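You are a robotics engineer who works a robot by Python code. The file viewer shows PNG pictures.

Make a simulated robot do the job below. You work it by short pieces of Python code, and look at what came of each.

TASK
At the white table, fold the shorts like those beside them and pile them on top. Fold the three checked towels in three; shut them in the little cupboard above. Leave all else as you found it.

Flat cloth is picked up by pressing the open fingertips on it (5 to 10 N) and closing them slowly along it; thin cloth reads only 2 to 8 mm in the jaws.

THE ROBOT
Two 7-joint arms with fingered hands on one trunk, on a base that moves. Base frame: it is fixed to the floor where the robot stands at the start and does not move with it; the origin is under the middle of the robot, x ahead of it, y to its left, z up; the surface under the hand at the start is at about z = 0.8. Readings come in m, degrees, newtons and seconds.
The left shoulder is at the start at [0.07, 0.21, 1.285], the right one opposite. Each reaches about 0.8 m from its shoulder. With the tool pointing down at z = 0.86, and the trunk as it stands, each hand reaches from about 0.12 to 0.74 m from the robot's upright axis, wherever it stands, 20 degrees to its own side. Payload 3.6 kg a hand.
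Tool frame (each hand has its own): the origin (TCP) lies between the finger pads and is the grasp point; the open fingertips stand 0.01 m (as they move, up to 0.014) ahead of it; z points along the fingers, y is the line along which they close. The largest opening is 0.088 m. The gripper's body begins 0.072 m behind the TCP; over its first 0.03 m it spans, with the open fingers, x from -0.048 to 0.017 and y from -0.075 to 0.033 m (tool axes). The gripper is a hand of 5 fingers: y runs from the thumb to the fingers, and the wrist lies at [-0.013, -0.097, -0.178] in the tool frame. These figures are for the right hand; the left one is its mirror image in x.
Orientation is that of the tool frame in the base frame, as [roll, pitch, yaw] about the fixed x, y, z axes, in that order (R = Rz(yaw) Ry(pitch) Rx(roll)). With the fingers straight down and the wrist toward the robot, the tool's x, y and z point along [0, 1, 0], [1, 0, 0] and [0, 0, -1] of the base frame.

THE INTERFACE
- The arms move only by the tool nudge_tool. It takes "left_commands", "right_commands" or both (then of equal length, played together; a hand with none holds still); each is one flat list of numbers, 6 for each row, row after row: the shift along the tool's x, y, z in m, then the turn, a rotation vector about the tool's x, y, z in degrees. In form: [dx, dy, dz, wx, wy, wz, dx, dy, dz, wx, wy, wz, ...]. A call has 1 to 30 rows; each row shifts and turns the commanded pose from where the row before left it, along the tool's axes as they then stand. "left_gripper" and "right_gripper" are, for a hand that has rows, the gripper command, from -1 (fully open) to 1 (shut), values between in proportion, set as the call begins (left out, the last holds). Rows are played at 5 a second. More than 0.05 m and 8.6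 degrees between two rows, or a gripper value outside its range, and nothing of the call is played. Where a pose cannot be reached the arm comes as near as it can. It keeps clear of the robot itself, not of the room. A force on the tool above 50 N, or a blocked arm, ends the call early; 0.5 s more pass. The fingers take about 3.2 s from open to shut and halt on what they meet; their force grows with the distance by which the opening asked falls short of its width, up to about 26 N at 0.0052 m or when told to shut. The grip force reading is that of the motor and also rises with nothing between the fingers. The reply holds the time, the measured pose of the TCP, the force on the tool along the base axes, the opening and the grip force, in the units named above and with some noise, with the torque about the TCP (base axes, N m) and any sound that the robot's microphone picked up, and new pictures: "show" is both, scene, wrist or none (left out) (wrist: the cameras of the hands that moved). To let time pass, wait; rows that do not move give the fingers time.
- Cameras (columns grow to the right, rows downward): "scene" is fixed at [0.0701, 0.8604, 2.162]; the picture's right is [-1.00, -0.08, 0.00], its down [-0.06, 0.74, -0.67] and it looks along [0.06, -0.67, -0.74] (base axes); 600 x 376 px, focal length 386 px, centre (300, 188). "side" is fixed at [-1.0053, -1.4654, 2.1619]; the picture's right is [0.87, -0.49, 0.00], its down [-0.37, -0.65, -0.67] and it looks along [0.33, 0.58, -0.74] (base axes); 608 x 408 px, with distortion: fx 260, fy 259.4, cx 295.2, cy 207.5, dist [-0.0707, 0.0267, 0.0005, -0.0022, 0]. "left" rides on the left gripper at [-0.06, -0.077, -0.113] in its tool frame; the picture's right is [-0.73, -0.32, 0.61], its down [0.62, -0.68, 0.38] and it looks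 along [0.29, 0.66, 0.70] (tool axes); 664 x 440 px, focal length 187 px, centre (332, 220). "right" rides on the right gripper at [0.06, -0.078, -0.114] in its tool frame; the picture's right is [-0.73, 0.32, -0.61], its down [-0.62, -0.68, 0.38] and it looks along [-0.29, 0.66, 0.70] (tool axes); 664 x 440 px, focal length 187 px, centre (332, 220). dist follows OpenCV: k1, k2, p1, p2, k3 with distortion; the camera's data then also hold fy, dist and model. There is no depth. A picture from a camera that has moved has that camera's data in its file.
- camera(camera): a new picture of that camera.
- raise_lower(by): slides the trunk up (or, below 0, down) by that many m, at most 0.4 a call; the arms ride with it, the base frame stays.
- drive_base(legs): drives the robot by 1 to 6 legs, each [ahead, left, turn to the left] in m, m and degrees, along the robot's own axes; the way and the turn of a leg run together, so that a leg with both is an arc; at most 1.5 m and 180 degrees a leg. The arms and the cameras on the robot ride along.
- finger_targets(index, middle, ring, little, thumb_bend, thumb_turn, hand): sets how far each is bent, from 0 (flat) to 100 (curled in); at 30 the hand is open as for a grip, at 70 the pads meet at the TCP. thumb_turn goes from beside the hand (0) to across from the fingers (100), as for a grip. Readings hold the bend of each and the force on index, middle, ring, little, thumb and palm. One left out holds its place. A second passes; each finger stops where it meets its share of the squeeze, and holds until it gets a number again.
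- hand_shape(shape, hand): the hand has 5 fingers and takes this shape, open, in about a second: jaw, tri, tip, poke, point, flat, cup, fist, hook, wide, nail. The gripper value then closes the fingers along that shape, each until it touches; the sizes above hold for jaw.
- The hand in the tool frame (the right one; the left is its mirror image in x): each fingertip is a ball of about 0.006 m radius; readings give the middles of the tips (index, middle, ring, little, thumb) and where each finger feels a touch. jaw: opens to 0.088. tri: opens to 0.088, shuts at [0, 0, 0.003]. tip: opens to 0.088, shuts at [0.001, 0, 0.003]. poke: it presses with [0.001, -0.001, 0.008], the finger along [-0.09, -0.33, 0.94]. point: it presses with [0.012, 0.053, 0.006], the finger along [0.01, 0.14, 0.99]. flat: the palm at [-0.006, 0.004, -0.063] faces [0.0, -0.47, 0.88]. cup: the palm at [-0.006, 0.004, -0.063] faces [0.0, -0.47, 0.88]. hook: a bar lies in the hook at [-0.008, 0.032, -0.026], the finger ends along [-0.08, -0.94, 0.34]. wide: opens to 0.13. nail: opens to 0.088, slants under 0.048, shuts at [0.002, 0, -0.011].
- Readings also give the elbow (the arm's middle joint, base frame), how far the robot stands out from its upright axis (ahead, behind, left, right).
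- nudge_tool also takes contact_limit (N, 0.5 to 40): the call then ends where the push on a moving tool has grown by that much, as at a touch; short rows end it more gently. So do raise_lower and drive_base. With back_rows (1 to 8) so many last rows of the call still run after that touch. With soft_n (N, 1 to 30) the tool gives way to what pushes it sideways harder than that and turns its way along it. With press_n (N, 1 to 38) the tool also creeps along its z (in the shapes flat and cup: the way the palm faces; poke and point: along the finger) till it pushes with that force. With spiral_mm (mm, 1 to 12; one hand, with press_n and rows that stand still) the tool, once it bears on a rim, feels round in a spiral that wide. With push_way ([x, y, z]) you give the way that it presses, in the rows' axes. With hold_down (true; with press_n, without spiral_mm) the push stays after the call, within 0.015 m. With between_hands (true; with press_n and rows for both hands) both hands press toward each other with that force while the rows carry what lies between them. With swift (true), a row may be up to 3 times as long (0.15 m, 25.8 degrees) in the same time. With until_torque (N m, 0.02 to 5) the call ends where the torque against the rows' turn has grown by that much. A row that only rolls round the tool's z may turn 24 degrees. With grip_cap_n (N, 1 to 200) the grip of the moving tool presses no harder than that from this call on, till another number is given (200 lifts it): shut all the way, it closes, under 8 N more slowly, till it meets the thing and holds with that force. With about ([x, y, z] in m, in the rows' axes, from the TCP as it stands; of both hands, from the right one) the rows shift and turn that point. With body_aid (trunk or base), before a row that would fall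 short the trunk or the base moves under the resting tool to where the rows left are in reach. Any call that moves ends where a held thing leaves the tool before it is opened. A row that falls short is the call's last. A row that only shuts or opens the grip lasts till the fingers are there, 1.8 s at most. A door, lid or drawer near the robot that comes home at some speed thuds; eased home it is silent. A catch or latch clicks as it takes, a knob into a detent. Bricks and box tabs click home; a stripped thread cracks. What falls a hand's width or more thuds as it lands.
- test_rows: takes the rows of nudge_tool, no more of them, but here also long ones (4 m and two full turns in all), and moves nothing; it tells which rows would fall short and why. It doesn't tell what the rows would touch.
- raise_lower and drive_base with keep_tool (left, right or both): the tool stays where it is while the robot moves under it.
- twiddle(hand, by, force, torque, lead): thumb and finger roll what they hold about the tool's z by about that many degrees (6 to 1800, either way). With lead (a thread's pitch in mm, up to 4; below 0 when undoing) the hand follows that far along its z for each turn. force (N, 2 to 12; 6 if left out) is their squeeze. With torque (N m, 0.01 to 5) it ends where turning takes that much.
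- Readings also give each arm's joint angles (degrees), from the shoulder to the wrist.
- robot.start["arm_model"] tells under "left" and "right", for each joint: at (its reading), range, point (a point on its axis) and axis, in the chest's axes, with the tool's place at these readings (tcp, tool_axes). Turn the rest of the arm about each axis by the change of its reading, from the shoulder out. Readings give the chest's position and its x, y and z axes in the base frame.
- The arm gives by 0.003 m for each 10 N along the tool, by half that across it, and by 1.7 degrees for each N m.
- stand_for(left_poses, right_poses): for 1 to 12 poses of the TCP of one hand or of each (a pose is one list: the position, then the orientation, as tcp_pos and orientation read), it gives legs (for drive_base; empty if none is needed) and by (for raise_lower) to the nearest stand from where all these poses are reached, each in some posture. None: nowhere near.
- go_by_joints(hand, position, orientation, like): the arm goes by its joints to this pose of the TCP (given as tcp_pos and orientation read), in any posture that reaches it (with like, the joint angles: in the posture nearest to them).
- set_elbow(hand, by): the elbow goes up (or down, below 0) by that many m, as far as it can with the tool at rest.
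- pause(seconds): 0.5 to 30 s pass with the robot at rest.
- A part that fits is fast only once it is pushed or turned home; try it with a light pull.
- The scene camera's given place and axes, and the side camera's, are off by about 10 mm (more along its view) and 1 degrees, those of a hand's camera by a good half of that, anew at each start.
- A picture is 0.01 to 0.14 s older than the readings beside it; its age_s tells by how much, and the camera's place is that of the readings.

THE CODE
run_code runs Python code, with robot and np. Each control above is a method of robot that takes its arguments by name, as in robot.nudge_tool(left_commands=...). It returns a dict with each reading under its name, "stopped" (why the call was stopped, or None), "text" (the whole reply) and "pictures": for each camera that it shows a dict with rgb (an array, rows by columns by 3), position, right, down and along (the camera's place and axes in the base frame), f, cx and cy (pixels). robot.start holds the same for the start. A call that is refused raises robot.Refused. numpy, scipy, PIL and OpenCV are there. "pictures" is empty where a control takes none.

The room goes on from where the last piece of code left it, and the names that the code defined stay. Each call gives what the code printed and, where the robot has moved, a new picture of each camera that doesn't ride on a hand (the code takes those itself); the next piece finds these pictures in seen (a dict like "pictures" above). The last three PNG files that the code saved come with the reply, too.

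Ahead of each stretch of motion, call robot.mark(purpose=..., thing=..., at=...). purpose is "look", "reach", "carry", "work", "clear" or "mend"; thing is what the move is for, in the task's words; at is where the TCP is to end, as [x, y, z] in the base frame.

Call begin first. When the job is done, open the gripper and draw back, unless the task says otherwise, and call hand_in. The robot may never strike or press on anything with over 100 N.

Request:
begin()

```text
The code runs in /workdir/runs/start0.
clock: 0.0
left_tcp_pos: [0.4113, 0.3937, 1.3292]
left_orientation: [179.9, 0.1, 90.0]
left_force: [0.0, 0.0, 0.0]
left_ft_torque: [0.0, 0.0, 0.0]
left_opening: 0.0878
left_gripper_force: 0.0
left_shape: jaw
left_bend: [30.0, 30.0, 30.0, 30.0, 30.0, 97.0]
left_finger forces: [0.0, 0.0, 0.1, 0.0, 0.1, 0.0]
left_fingertips: [[-0.0052, 0.049, 0.0024], [0.0095, 0.0501, 0.0025], [0.0231, 0.0506, -0.0007], [0.036, 0.0482, -0.0159], [0.0002, -0.0498, 0.0006]]
left_joint angles: [23.1, 117.5, 1.5, 112.3, 110.9, -68.0, 22.0]
left_elbow: [0.041, 0.482, 1.428]
right_tcp_pos: [0.445, -0.0358, 1.3154]
right_orientation: [-179.9, 0.1, 90.0]
right_force: [0.0, 0.0, 0.0]
right_ft_torque: [0.0, 0.0, 0.0]
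right_opening: 0.0878
right_gripper_force: 0.2
right_shape: jaw
right_bend: [30.0, 30.0, 30.0, 30.0, 30.0, 97.0]
right_finger forces: [0.0, 0.0, 0.0, 0.0, 0.0, 0.1]
right_fingertips: [[0.0052, 0.0496, 0.0016], [-0.0086, 0.0498, 0.0023], [-0.0233, 0.0495, 0.0007], [-0.0359, 0.0485, -0.0157], [0.0, -0.0506, 0.001]]
right_joint angles: [150.4, 24.5, -116.2, 112.4, 104.8, -67.9, 80.1]
right_elbow: [0.225, -0.314, 1.531]
trunk travel left (down, up): [-0.821, 0.119]
robot x, y, heading: [-0.0005, 0.0019, -0.2]
stands out: [0.51, 0.27, 0.56, 0.38]
chest position: [0.0023, 0.0015, 1.2852]
chest axes: [[1.0, -0.0001, -0.0018], [0.0001, 1.0, -0.0012], [0.0018, 0.0012, 1.0]]
at 0 s; pictures: scene, side
```

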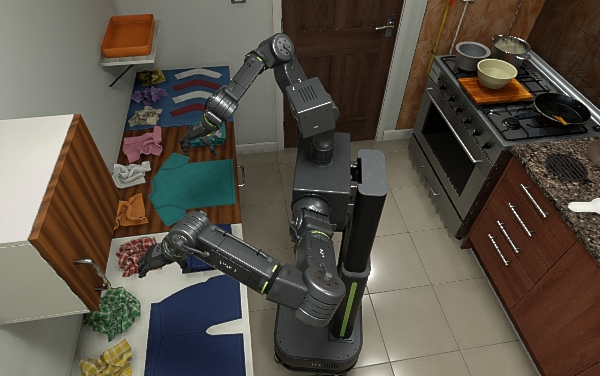

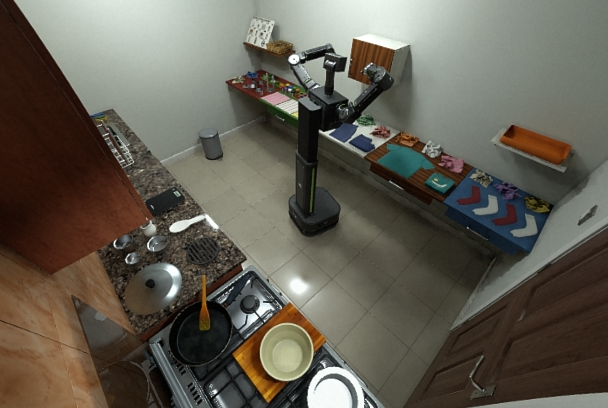

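```python
import numpy as np, cv2, json
from PIL import Image
print(robot.start.keys())
print(json.dumps(robot.start['arm_model'],default=str)[:4000])
P={}
for c in ['scene','side','left','right']:
    r=robot.camera(camera=c)
    P[c]=r['pictures'][c]
    print(c,{k:v for k,v in P[c].items() if k!='rgb'})
def up(p,name,box=None,s=3):
    im=p['rgb'] if isinstance(p,dict) else p
    im=np.asarray(im).astype(np.uint8)
    if box: im=im[box[1]:box[3],box[0]:box[2]]
    Image.fromarray(im).resize((int(im.shape[1]*s),int(im.shape[0]*s)),Image.LANCZOS).save(name)
up(P['scene'],'a.png',(0,100,300,376),4)
up(P['left'],'b.png',None,2)
up(P['right'],'c.png',None,2)
```

```text
dict_keys(['stopped', 'text', 'clock', 'left_tcp_pos', 'left_orientation', 'left_force', 'left_ft_torque', 'left_opening', 'left_gripper_force', 'left_shape', 'left_bend', 'left_finger forces', 'left_fingertips', 'left_joint angles', 'left_elbow', 'right_tcp_pos', 'right_orientation', 'right_force', 'right_ft_torque', 'right_opening', 'right_gripper_force', 'right_shape', 'right_bend', 'right_finger forces', 'right_fingertips', 'right_joint angles', 'right_elbow', 'trunk travel left (down, up)', 'robot x, y, heading', 'stands out', 'chest position', 'chest axes', 'pictures', 'arm_model'])
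{"left": {"at": [23.09, 117.48, 1.46, 112.25, 110.9, -68.01, 21.95], "range": [[-66.0, 170.0], [-23.0, 147.0], [-147.0, 147.0], [2.0, 144.0], [-164.0, 164.0], [-81.0, 81.0], [-172.0, 172.0]], "point": [[0.0678, 0.1409, 0.0004], [0.0678, 0.2088, 0.0005], [0.051, 0.2904, 0.0396], [0.0385, 0.4805, 0.143], [0.1285, 0.4719, 0.1797], [0.309, 0.4031, 0.2238], [0.3423, 0.4032, 0.18]], "axis": [[0.0, -1.0, -0.0012], [0.9192, -0.0005, 0.3938], [0.1817, -0.8867, -0.4251], [0.3726, 0.4622, -0.8047], [-0.9111, 0.3471, -0.2225], [-0.2978, -0.9272, -0.2271], [-0.6055, -0.0004, 0.7958]], "slides": [false, false, false, false, false, false, false], "tcp": [0.4067, 0.3906, 0.0464], "tool_axes": [[0.0003, 1.0, 0.0008], [1.0, -0.0003, 0.0046], [0.0046, 0.0008, -1.0]]}, "right": {"at": [150.37, 24.48, -116.19, 112.38, 104.76, -67.94, 80.06], "range": [[-66.0, 170.0], [-23.0, 147.0], [-147.0, 147.0], [2.0, 144.0], [-164.0, 164.0], [-81.0, 81.0], [-172.0, 172.0]], "point": [[0.0678, -0.1438, 0.0001], [0.0678, -0.2118, 0.0], [0.109, -0.25, 0.0729], [0.2219, -0.3154, 0.2459], [0.2732, -0.2325, 0.2495], [0.3433, -0.0516, 0.2095], [0.3764, -0.0516, 0.1656]], "axis": [[0.0, -1.0, -0.0012], [0.8701, 0.0006, -0.4928], [0.4485, -0.4153, 0.7914], [-0.6907, 0.401, 0.6018], [0.3538, 0.9132, -0.2024], [0.7859, -0.1729, 0.5937], [0.6029, 0.001, -0.7978]], "slides": [false, false, false, false, false, false, false], "tcp": [0.4404, -0.0388, 0.0318], "tool_axes": [[-0.0003, 1.0, 0.001], [1.0, 0.0003, 0.0014], [0.0014, 0.001, -1.0]]}}
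scene {'position': array([0.0701, 0.8604, 2.162 ]), 'right': array([-0.9965, -0.0838,  0.    ]), 'down': array([-0.062 ,  0.7366, -0.6735]), 'along': array([ 0.0564, -0.6711, -0.7392]), 'f': 386.1, 'cx': 300.0, 'cy': 188.0, 'age_s': 0.085}
side {'position': array([-1.0053, -1.4654,  2.1619]), 'right': array([ 0.8696, -0.4937,  0.    ]), 'down': array([-0.3676, -0.6474, -0.6677]), 'along': array([ 0.3296,  0.5806, -0.7445]), 'f': 260.0, 'cx': 295.2, 'cy': 207.5, 'fy': 259.4, 'dist': array([-0.0707,  0.0267,  0.0005, -0.0022,  0.    ]), 'model': 'radial', 'age_s': 0.115}
left {'position': array([0.3343, 0.3343, 1.442 ]), 'right': array([-0.323 , -0.7269, -0.6061]), 'down': array([-0.6807,  0.6234, -0.3848]), 'along': array([ 0.6575,  0.2882, -0.6962]), 'f': 187.3, 'cx': 332.0, 'cy': 220.0, 'age_s': 0.107}
right {'position': array([0.3671, 0.0246, 1.4299]), 'right': array([ 0.3247, -0.7251,  0.6072]), 'down': array([-0.6823, -0.6243, -0.3805]), 'along': array([ 0.655 , -0.2907, -0.6975]), 'f': 187.3, 'cx': 332.0, 'cy': 220.0, 'age_s': 0.104}
at 0 s; pictures: a.png, b.png, c.png
```

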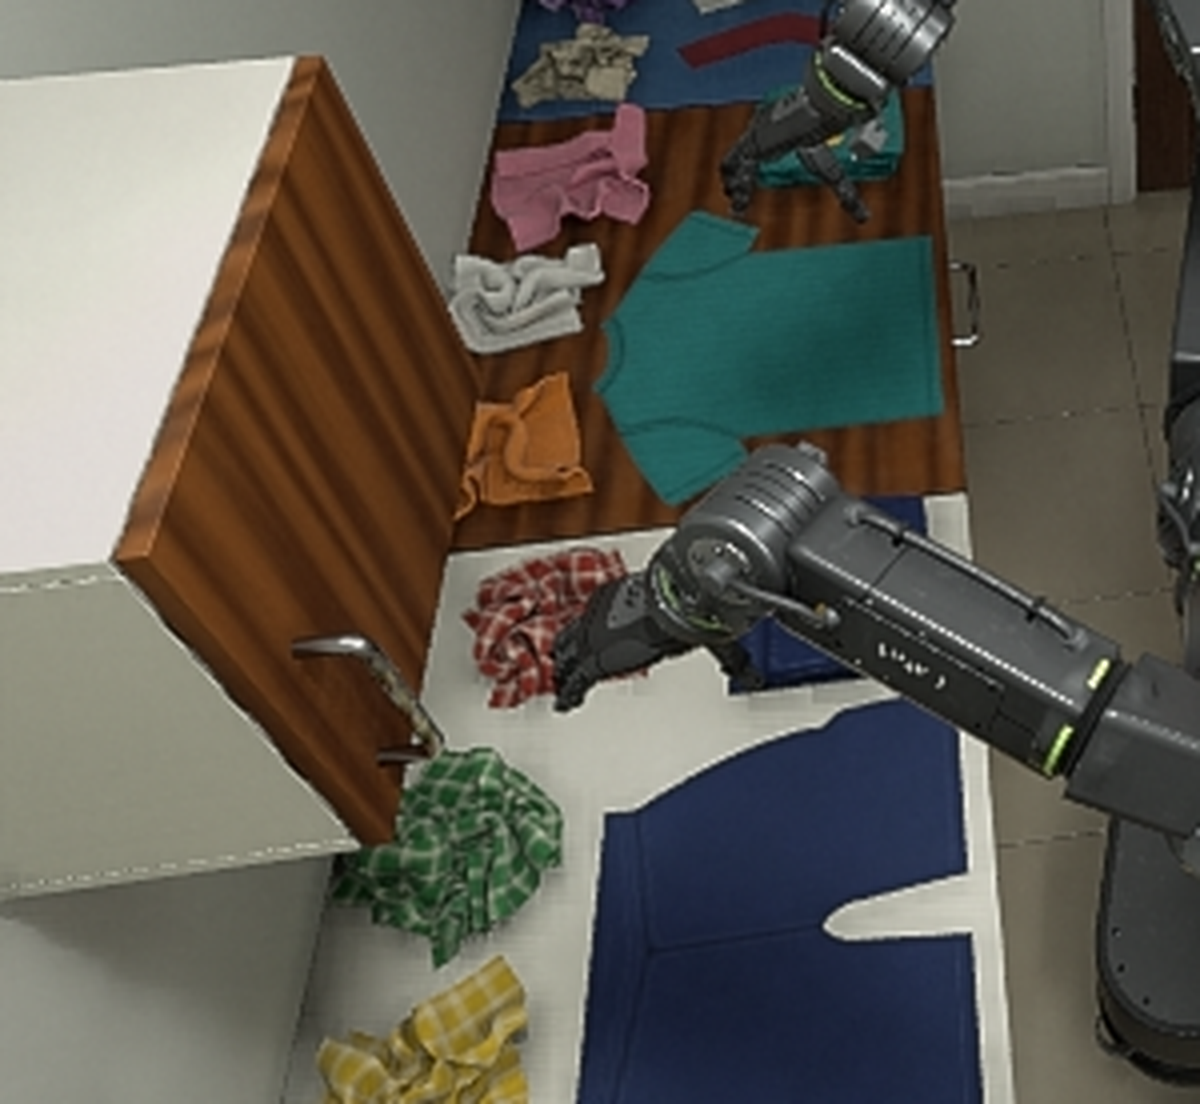

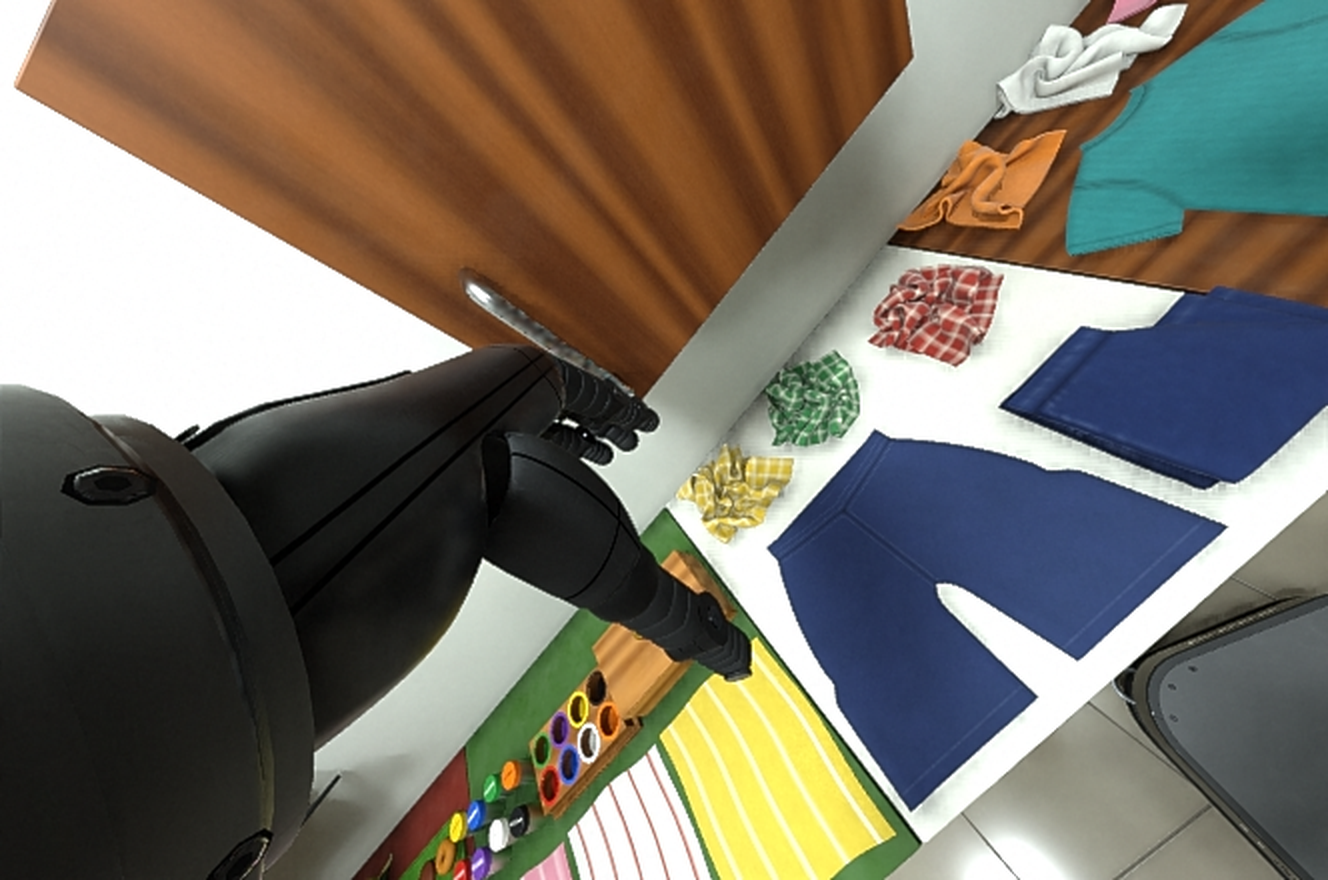

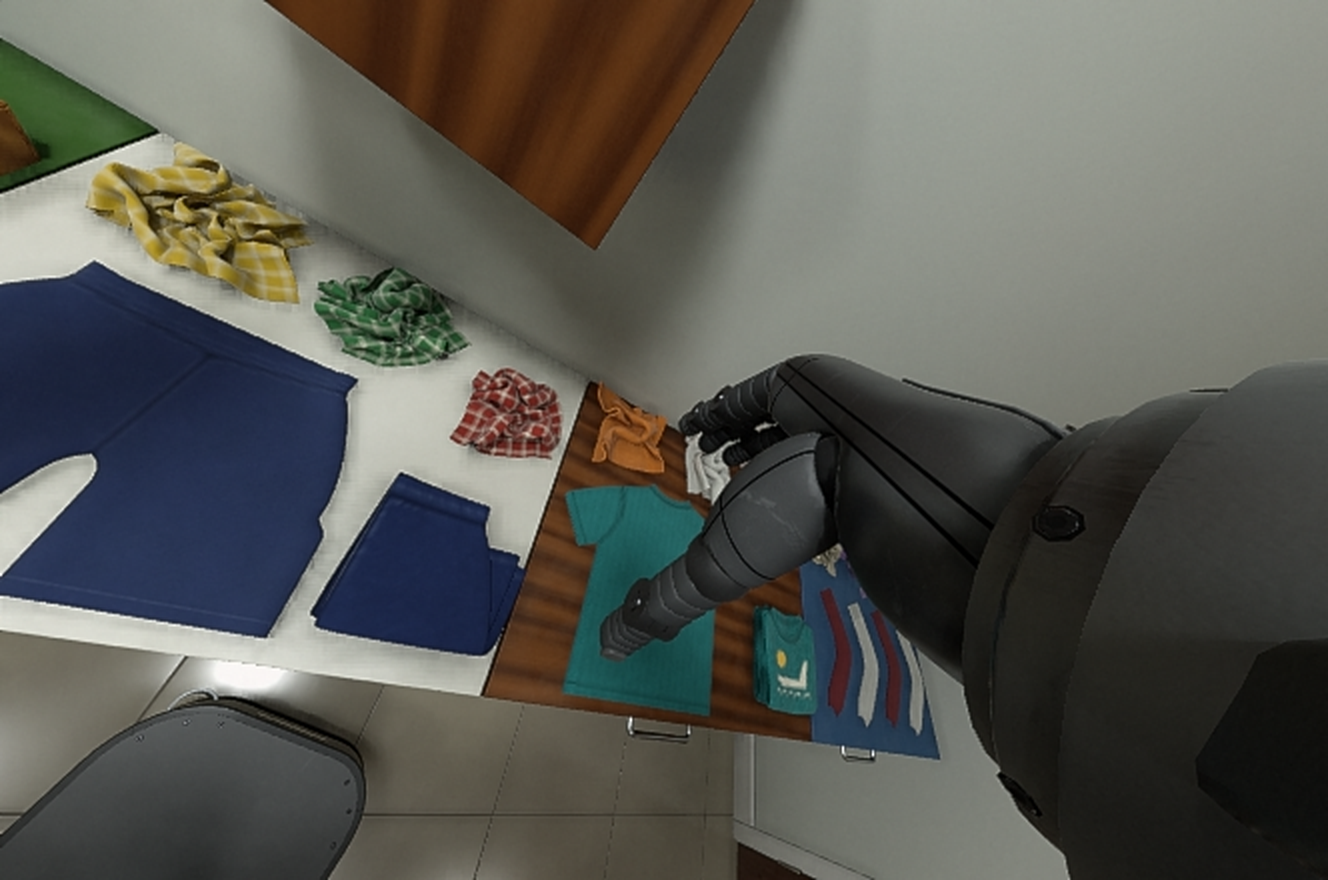

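```python
from scipy.spatial.transform import Rotation as Rot
def proj(p,X):
    X=np.asarray(X,float)
    d=X-p['position']
    z=d@p['along']; x=(d@p['right'])/z; y=(d@p['down'])/z
    if 'dist' in p:
        k1,k2,p1,p2,k3=p['dist']; r2=x*x+y*y
        g=1+k1*r2+k2*r2**2+k3*r2**3
        x,y=x*g+2*p1*x*y+p2*(r2+2*x*x), y*g+p1*(r2+2*y*y)+2*p2*x*y
    u=p['f']*x+p['cx']; v=p.get('fy',p['f'])*y+p['cy']
    u=np.where(z>0.005,u,-1e4)
    return np.stack([u,v],-1)
def ray(p,u,v):
    x=(u-p['cx'])/p['f']; y=(v-p['cy'])/p.get('fy',p['f'])
    if 'dist' in p:
        K=np.array([[p['f'],0,p['cx']],[0,p['fy'],p['cy']],[0,0,1]])
        x,y=cv2.undistortPoints(np.array([[[u,v]]],float),K,np.array(p['dist']))[0,0]
    d=p['right']*x+p['down']*y+p['along']
    return d/np.linalg.norm(d)
def onz(p,u,v,z=0.8):
    d=ray(p,u,v); return p['position']+d*(z-p['position'][2])/d[2]
def onx(p,u,v,x):
    d=ray(p,u,v); return p['position']+d*(x-p['position'][0])/d[0]
def tri(*obs):
    A=np.zeros((3,3));b=np.zeros(3)
    for p,u,v in obs:
        d=ray(p,u,v); M=np.eye(3)-np.outer(d,d); A+=M;b+=M@p['position']
    X=np.linalg.solve(A,b)
    return X,[np.round(proj(p,X)-[u,v],1) for p,u,v in obs]
def ortho(p,name=None,z=0.8,xr=(0.2,0.95),yr=(-0.25,0.95),s=1000,grid=0.05,gain=1.0):
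    # picture: up = +x, left = +y
    W=int(round((yr[1]-yr[0])*s));H=int(round((xr[1]-xr[0])*s))
    ys=yr[1]-(np.arange(W)+.5)/s; xs=xr[1]-(np.arange(H)+.5)/s
    Y,X=np.meshgrid(ys,xs)
    uv=proj(p,np.stack([X,Y,np.full_like(X,z)],-1)).astype(np.float32)
    im=cv2.remap(np.asarray(p['rgb']).astype(np.uint8),uv[...,0]-0.5,uv[...,1]-0.5,cv2.INTER_CUBIC)
    if gain!=1: im=np.clip(im*float(gain),0,255).astype(np.uint8)
    if grid:
        ov=im.copy()
        for x in np.arange(np.ceil(xr[0]/grid)*grid,xr[1],grid):
            r=int((xr[1]-x)*s); cv2.line(ov,(0,r),(W,r),(0,255,255),1)
        for y in np.arange(np.ceil(yr[0]/grid)*grid,yr[1],grid):
            c=int((yr[1]-y)*s); cv2.line(ov,(c,0),(c,H),(0,255,255),1)
        im=cv2.addWeighted(im,0.75,ov,0.25,0)
        for x in np.arange(np.ceil(xr[0]/grid)*grid,xr[1],grid):
            r=int((xr[1]-x)*s); cv2.putText(im,'%.2f'%x,(2,r+4),0,0.42,(255,0,255),1)
        for y in np.arange(np.ceil(yr[0]/grid)*grid,yr[1],grid):
            c=int((yr[1]-y)*s); cv2.putText(im,'%.2f'%y,(c-15,12),0,0.42,(255,0,255),1)
    if name: Image.fromarray(im).save(name)
    return im
P0=dict(P)
ortho(P['left'],'a.png');ortho(P['right'],'b.png');ortho(P['scene'],'c.png');
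```

```text
at 0 s; pictures: a.png, b.png, c.png
```

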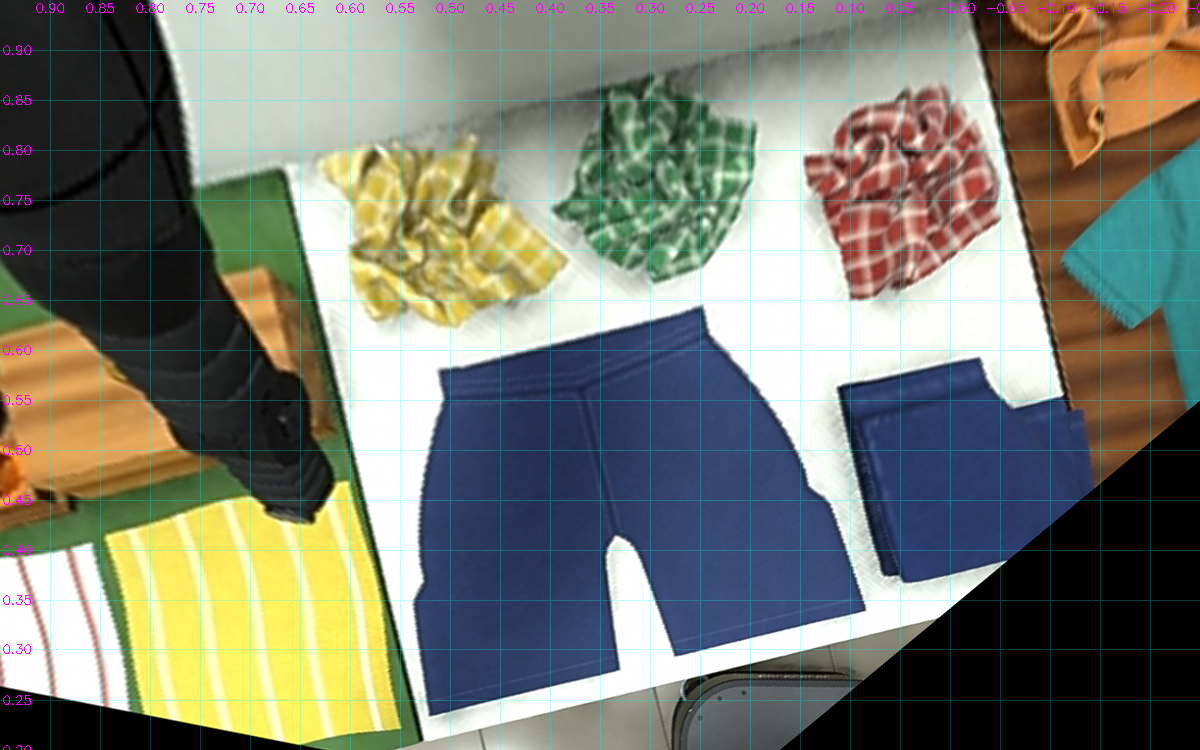

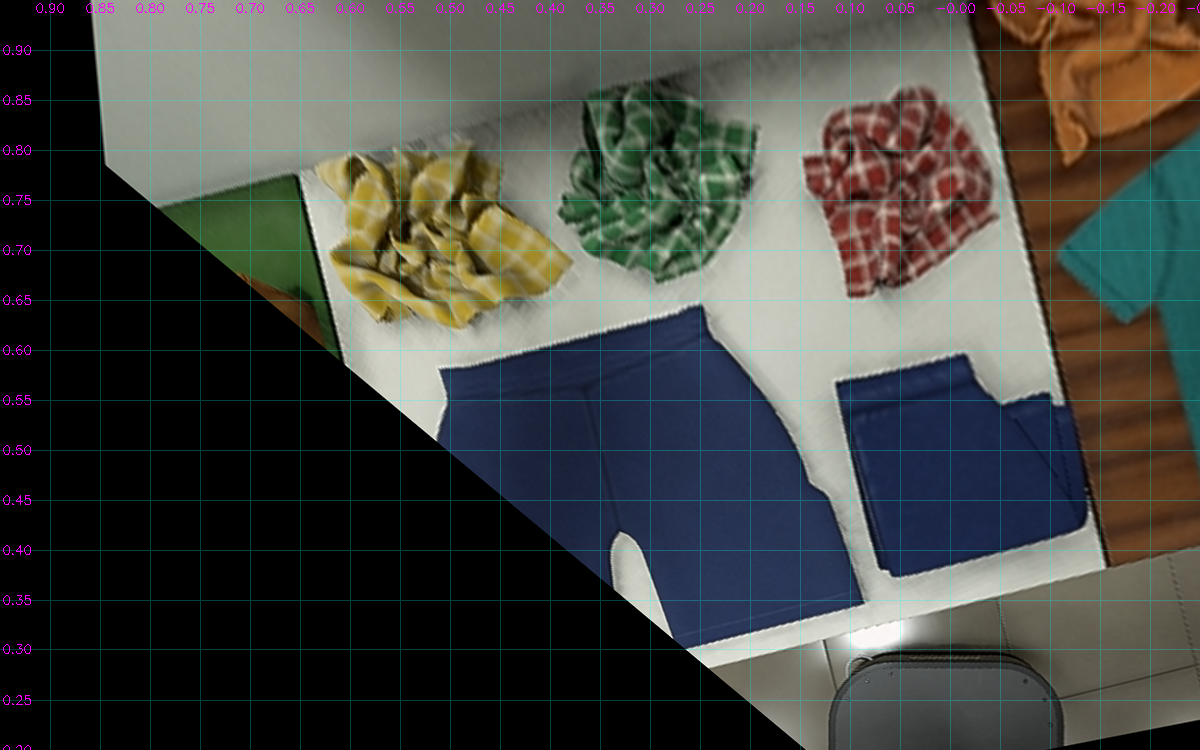

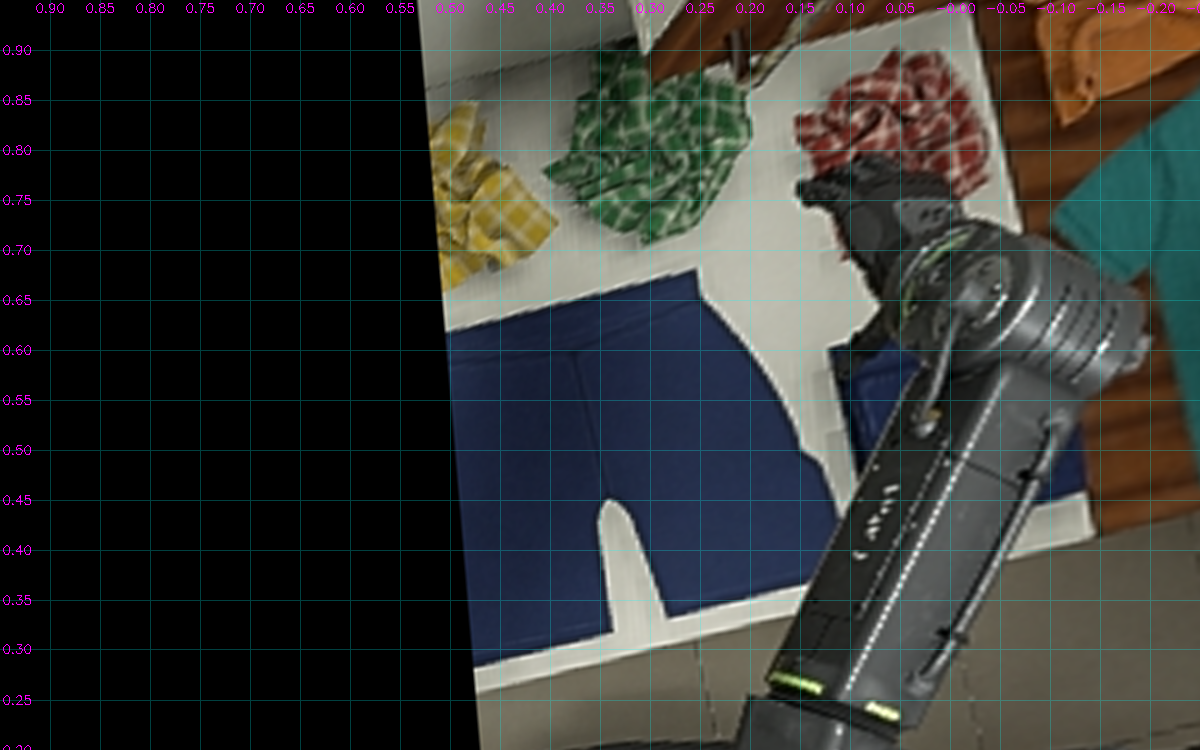

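```python
up(P0['left'],'a.png',(480,125,664,260),7)
up(P0['right'],'b.png',(140,220,290,345),8)
up(P0['side'],'c.png',(320,20,450,180),7)
```

```text
at 0 s; pictures: a.png, b.png, c.png
```

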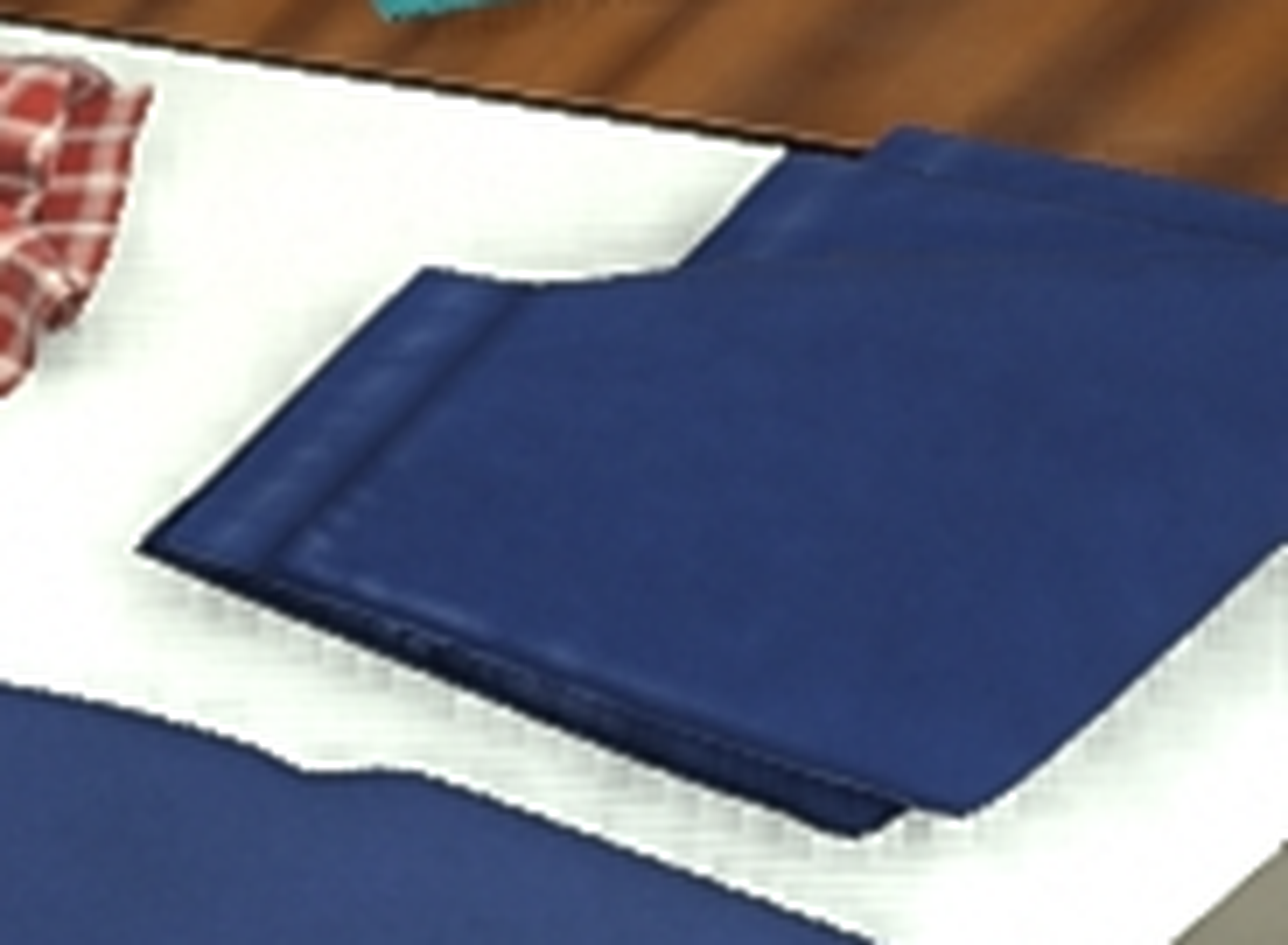

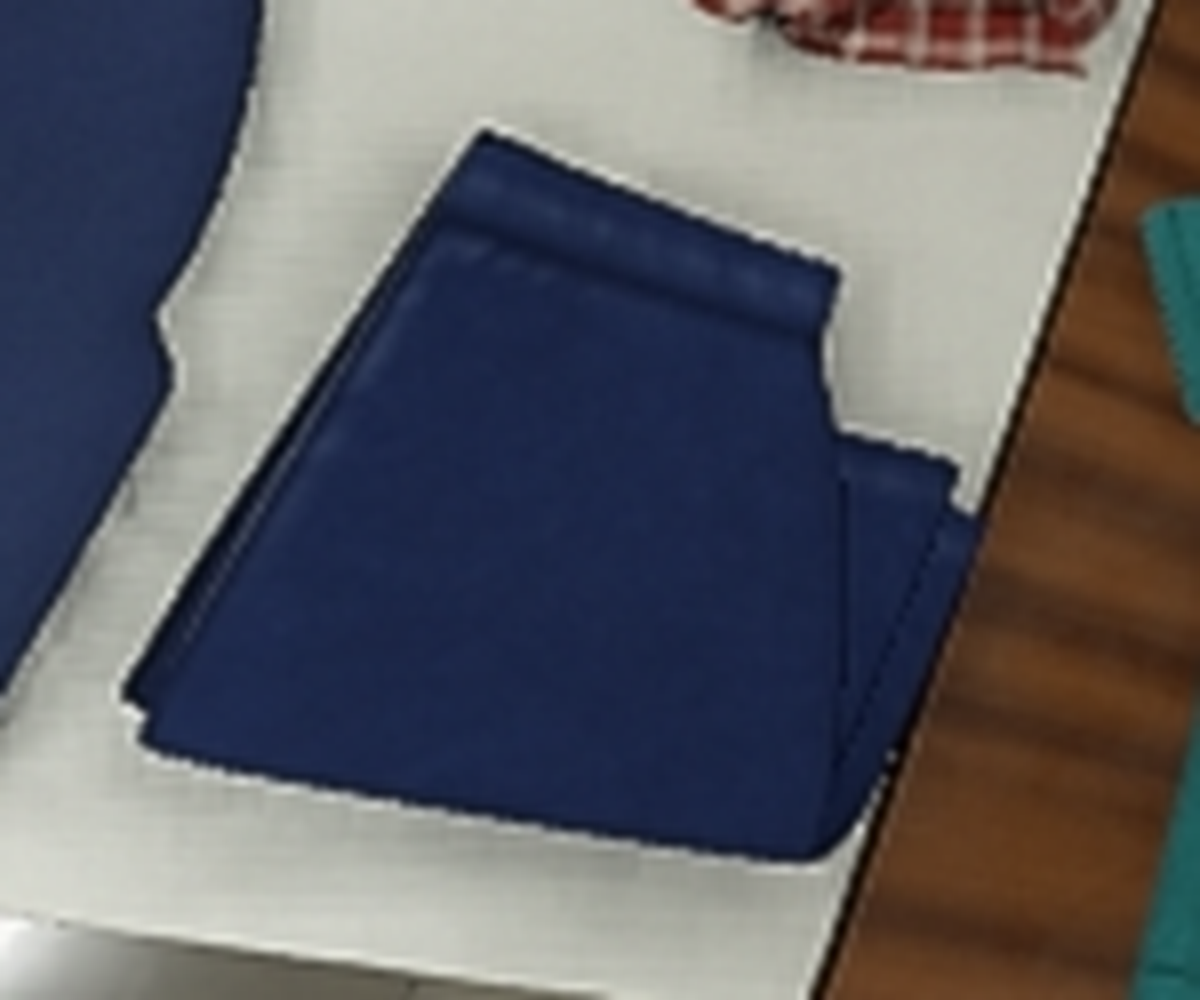

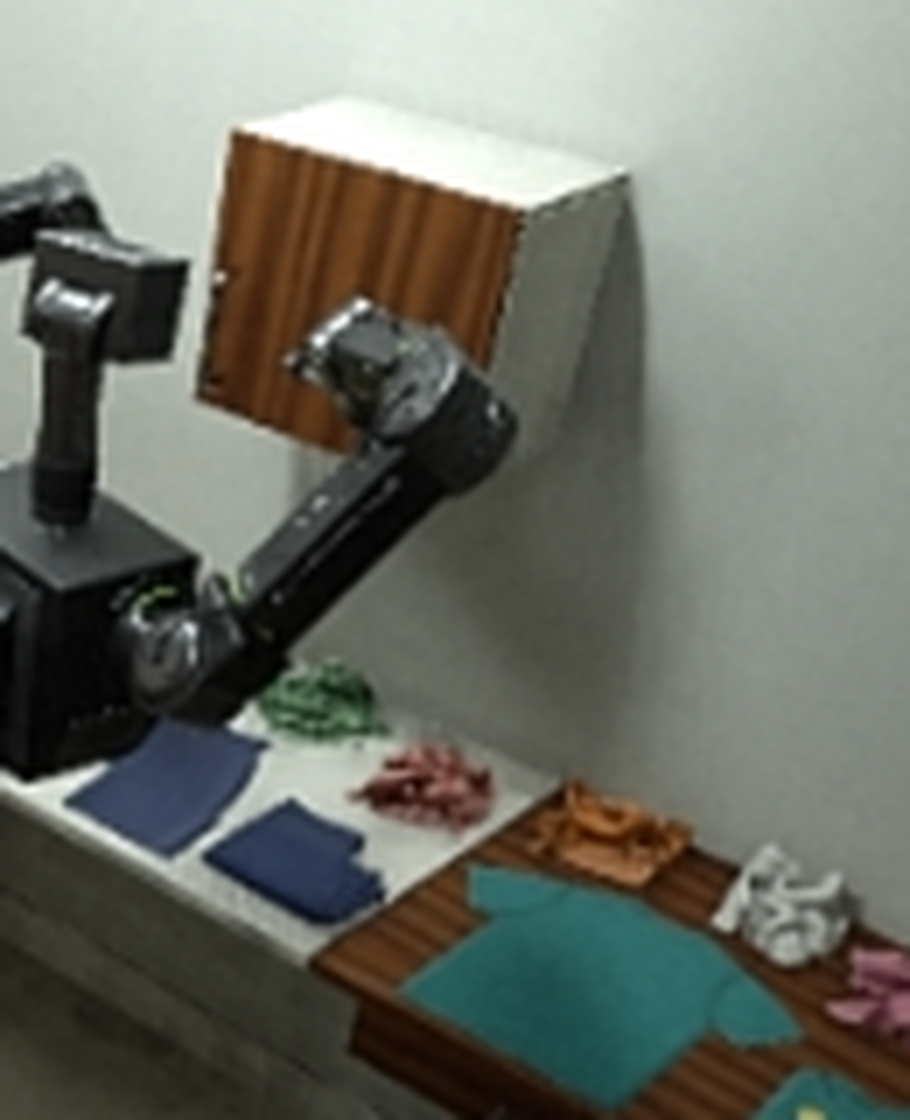

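```python
L,R_,S_,D_=P0['left'],P0['right'],P0['scene'],P0['side']
for n,a,b in [('waistL',(768,547),(94,261)),('waistR',(875,430),(358,380)),('hemR',(1228,527),(268,637)),('crotch',(940,582),(92,454)),
   ('modelWL',(480*2+140/3.5,250+545/3.5),(280+485/4,440+130/4)),('modelWR',(960+425/3.5,250+267/3.5),(280+838/4,440+268/4)),
   ('modelFL',(960+965/3.5,250+817/3.5),(280+138/4,440+742/4)),('modelFL2',(960+858/3.5,250+838/3.5),(280+122/4,440+697/4)),
   ('hem1',(960+900/3.5,250+125/3.5),(280+978/4,440+520/4)),
   ('tabBL',(667,508),(160,132)),('tabBR',(888,244),(589,382)),('cupBR',(913,57),(596,250))]:
    X,e=tri((L,a[0]/2,a[1]/2),(R_,b[0]/2,b[1]/2)); print(n,X.round(4),e)
```

```text
waistL [0.5787 0.5074 0.8043] [array([ 0., -0.]), array([ 0., -0.])]
waistR [0.6441 0.248  0.7993] [array([-0.2, -0.2]), array([-0.2,  0.2])]
hemR [0.3435 0.0846 0.8   ] [array([-3. , -1.7]), array([-1.8,  2.1])]
crotch [0.4166 0.329  0.8004] [array([-0.6, -0.6]), array([-1. ,  0.7])]
modelWL [0.5631 0.1125 0.8073] [array([-0.7, -0.5]), array([-0.5,  0.6])]
modelWR [ 0.5826 -0.0124  0.8306] [array([-1. , -0.6]), array([-0.5,  0.7])]
modelFL [0.3696 0.0563 0.8231] [array([-2.5, -1.3]), array([-1.3,  1.6])]
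modelFL2 [0.3772 0.0687 0.8073] [array([-2.2, -1.2]), array([-1.2,  1.5])]
hem1 [ 0.5332 -0.11    0.8314] [array([-1.3, -0.5]), array([-0.4,  0.7])]
tabBL [0.7901 0.6741 0.7792] [array([0.1, 0.1]), array([ 0.2, -0.2])]
tabBR [ 0.9399 -0.0154  0.8067] [array([0.3, 0.3]), array([ 0.2, -0.3])]
cupBR [0.6848 0.0777 1.2237] [array([0.3, 0.5]), array([ 0.3, -0.4])]
at 0 s; pictures: none, as the robot has not moved
```

```python
TH=np.radians(14.0)
RT=Rot.from_euler('z',TH).as_matrix()
def W(a,b=None,z=None):
    v=np.array([a,b,z],float) if b is not None else np.asarray(a,float)
    return v@RT.T
def T(x): return np.asarray(x,float)@RT
def orthoT(p,name=None,z=0.8,ar=(0.28,0.98),br=(-0.35,0.55),s=1300,grid=0.05,gain=1.0,gamma=1.0,pts=None):
    Wd=int(round((br[1]-br[0])*s));H=int(round((ar[1]-ar[0])*s))
    ys=br[1]-(np.arange(Wd)+.5)/s; xs=ar[1]-(np.arange(H)+.5)/s
    Y,X=np.meshgrid(ys,xs)
    uv=proj(p,W(np.stack([X,Y,np.full_like(X,z)],-1))).astype(np.float32)
    im=cv2.remap(np.asarray(p['rgb']).astype(np.uint8),uv[...,0]-0.5,uv[...,1]-0.5,cv2.INTER_CUBIC)
    if gain!=1 or gamma!=1: im=np.clip(255*(im*float(gain)/255)**gamma,0,255).astype(np.uint8)
    if grid:
        ov=im.copy()
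        A=np.arange(np.ceil(ar[0]/grid-1e-6)*grid,ar[1],grid);B=np.arange(np.ceil(br[0]/grid-1e-6)*grid,br[1],grid)
        for x in A:
            r=int((ar[1]-x)*s); cv2.line(ov,(0,r),(Wd,r),(0,255,255),1)
        for y in B:
            c=int((br[1]-y)*s); cv2.line(ov,(c,0),(c,H),(0,255,255),1)
        im=cv2.addWeighted(im,0.75,ov,0.25,0)
        for x in A:
            r=int((ar[1]-x)*s); cv2.putText(im,'%.2f'%x,(2,r+4),0,0.45,(255,0,255),1)
        for y in B:
            c=int((br[1]-y)*s); cv2.putText(im,'%.2f'%y,(c-15,12),0,0.45,(255,0,255),1)
    if pts is not None:
        for q in pts:
            cv2.drawMarker(im,(int((br[1]-q[1])*s),int((ar[1]-q[0])*s)),(255,0,255),cv2.MARKER_CROSS,14,1)
    if name: Image.fromarray(im).save(name)
    return im
orthoT(L,'a.png');orthoT(R_,'b.png',gamma=0.7)
a=orthoT(L,None,z=0.825,ar=(0.3,0.65),br=(-0.3,0.05),s=2000,gamma=0.7);b=orthoT(R_,None,z=0.825,ar=(0.3,0.65),br=(-0.3,0.05),s=2000,gain=2.5,gamma=0.8)
Image.fromarray(np.hstack([a,b])).save('c.png')
```

```text
at 0 s; pictures: a.png, b.png, c.png
```

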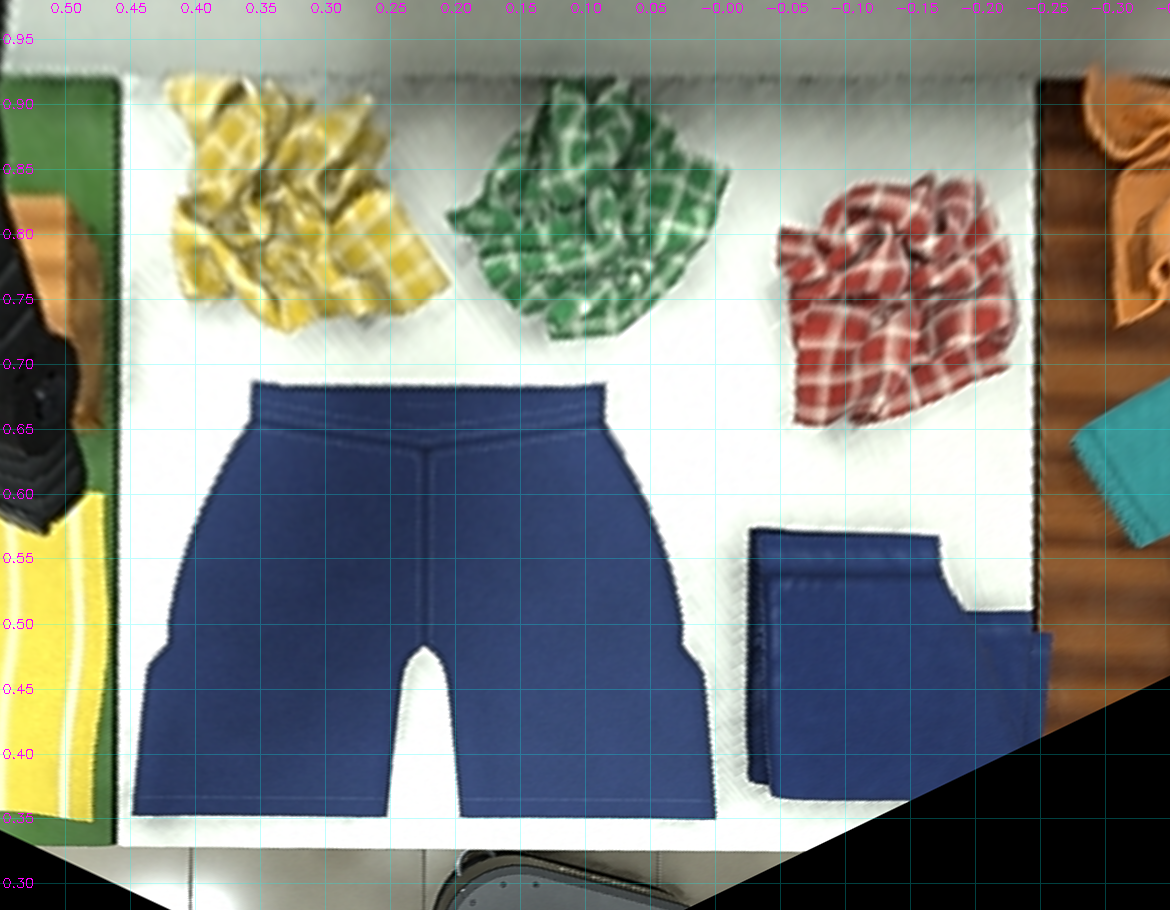

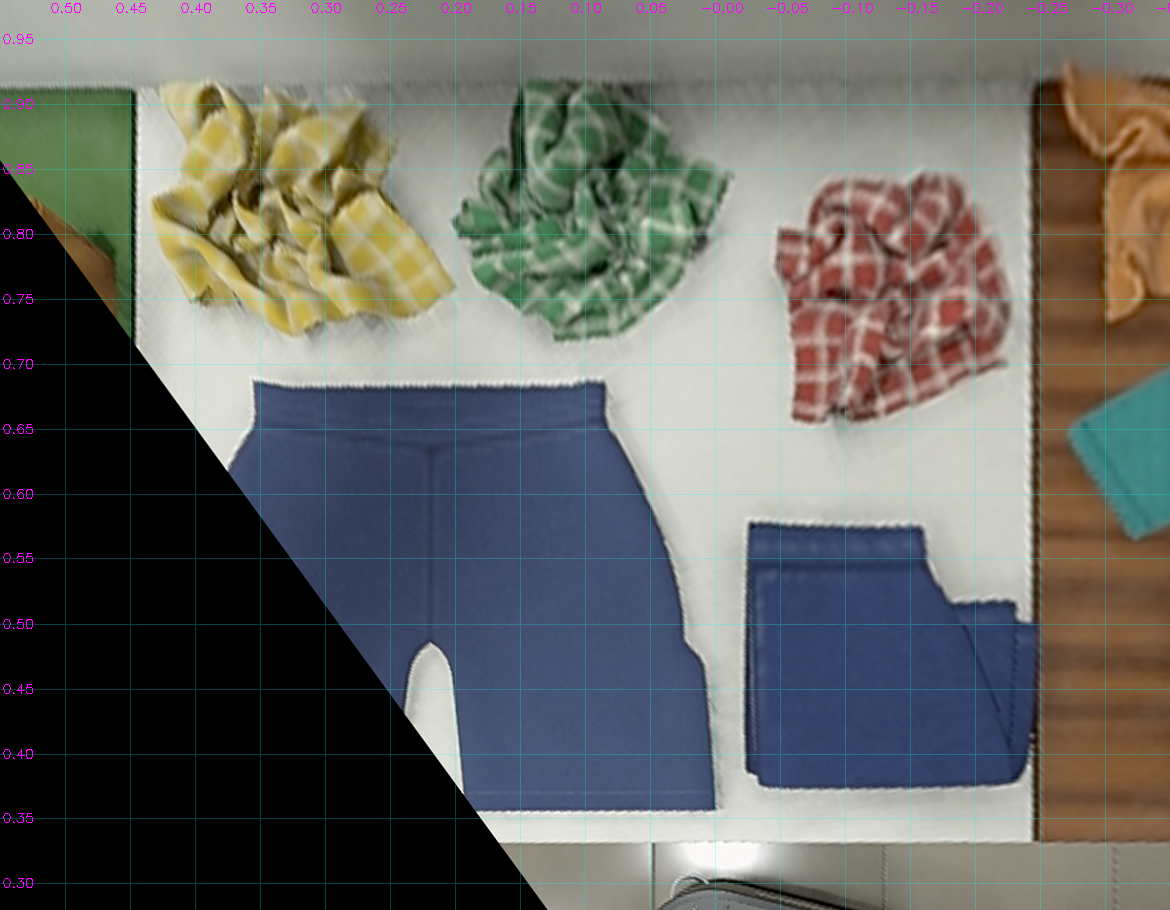

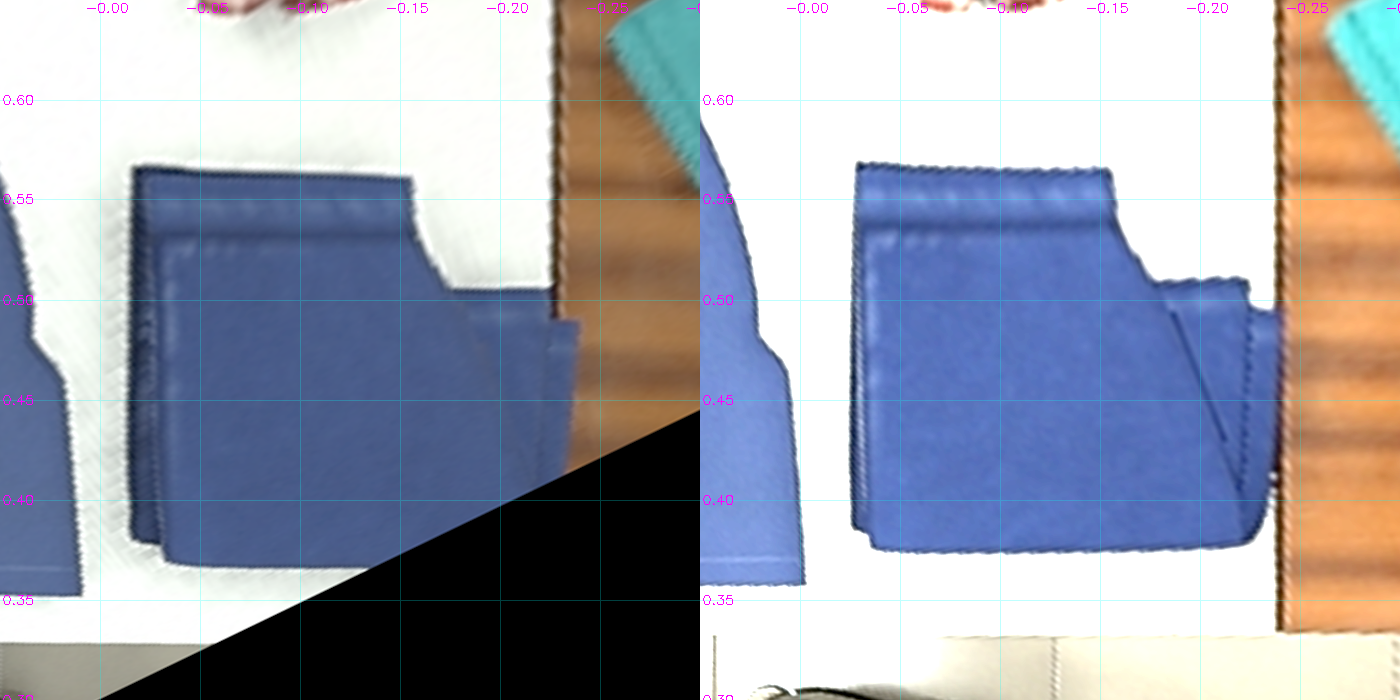

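```python
import time
def onT(p,u,v,axis,val):
    o=T(p['position']); d=T(ray(p,u,v)); return o+d*(val-o[axis])/d[axis]
print('cup BR',T([0.6848,0.0777,1.2237]))
print('L door BL',onT(L,645/2,398/2,0,0.683),'TL',onT(L,17/2,88/2,0,0.683), 'BR',onT(L,913/2,57/2,0,0.683))
for n,(u,v) in dict(TL=(148/4,100+555/4),TR=(322/4,100+57/4),BL=(388/4,100+843/4),BR=(482/4,100+375/4)).items():
    print('scene',n,onT(S_,u,v,0,0.71))
up(D_,'a.png',(230,60,480,250),5)
up(L,'b.png',(200,100,360,240),7)
up(S_,'c.png',(50,230,130,320),10)
```

```text
cup BR [ 0.68325584 -0.09027614  1.2237    ]
L door BL [0.683      0.26674691 1.22310394] TL [0.683      0.30921046 1.53937174] BR [ 0.683      -0.08945397  1.22508454]
scene TL [0.71       0.31123662 1.54321202]
scene TR [ 0.71       -0.08294433  1.54748663]
scene BL [0.71       0.31844377 1.24072905]
scene BR [ 0.71       -0.07690753  1.24139011]
at 0 s; pictures: a.png, b.png, c.png
```

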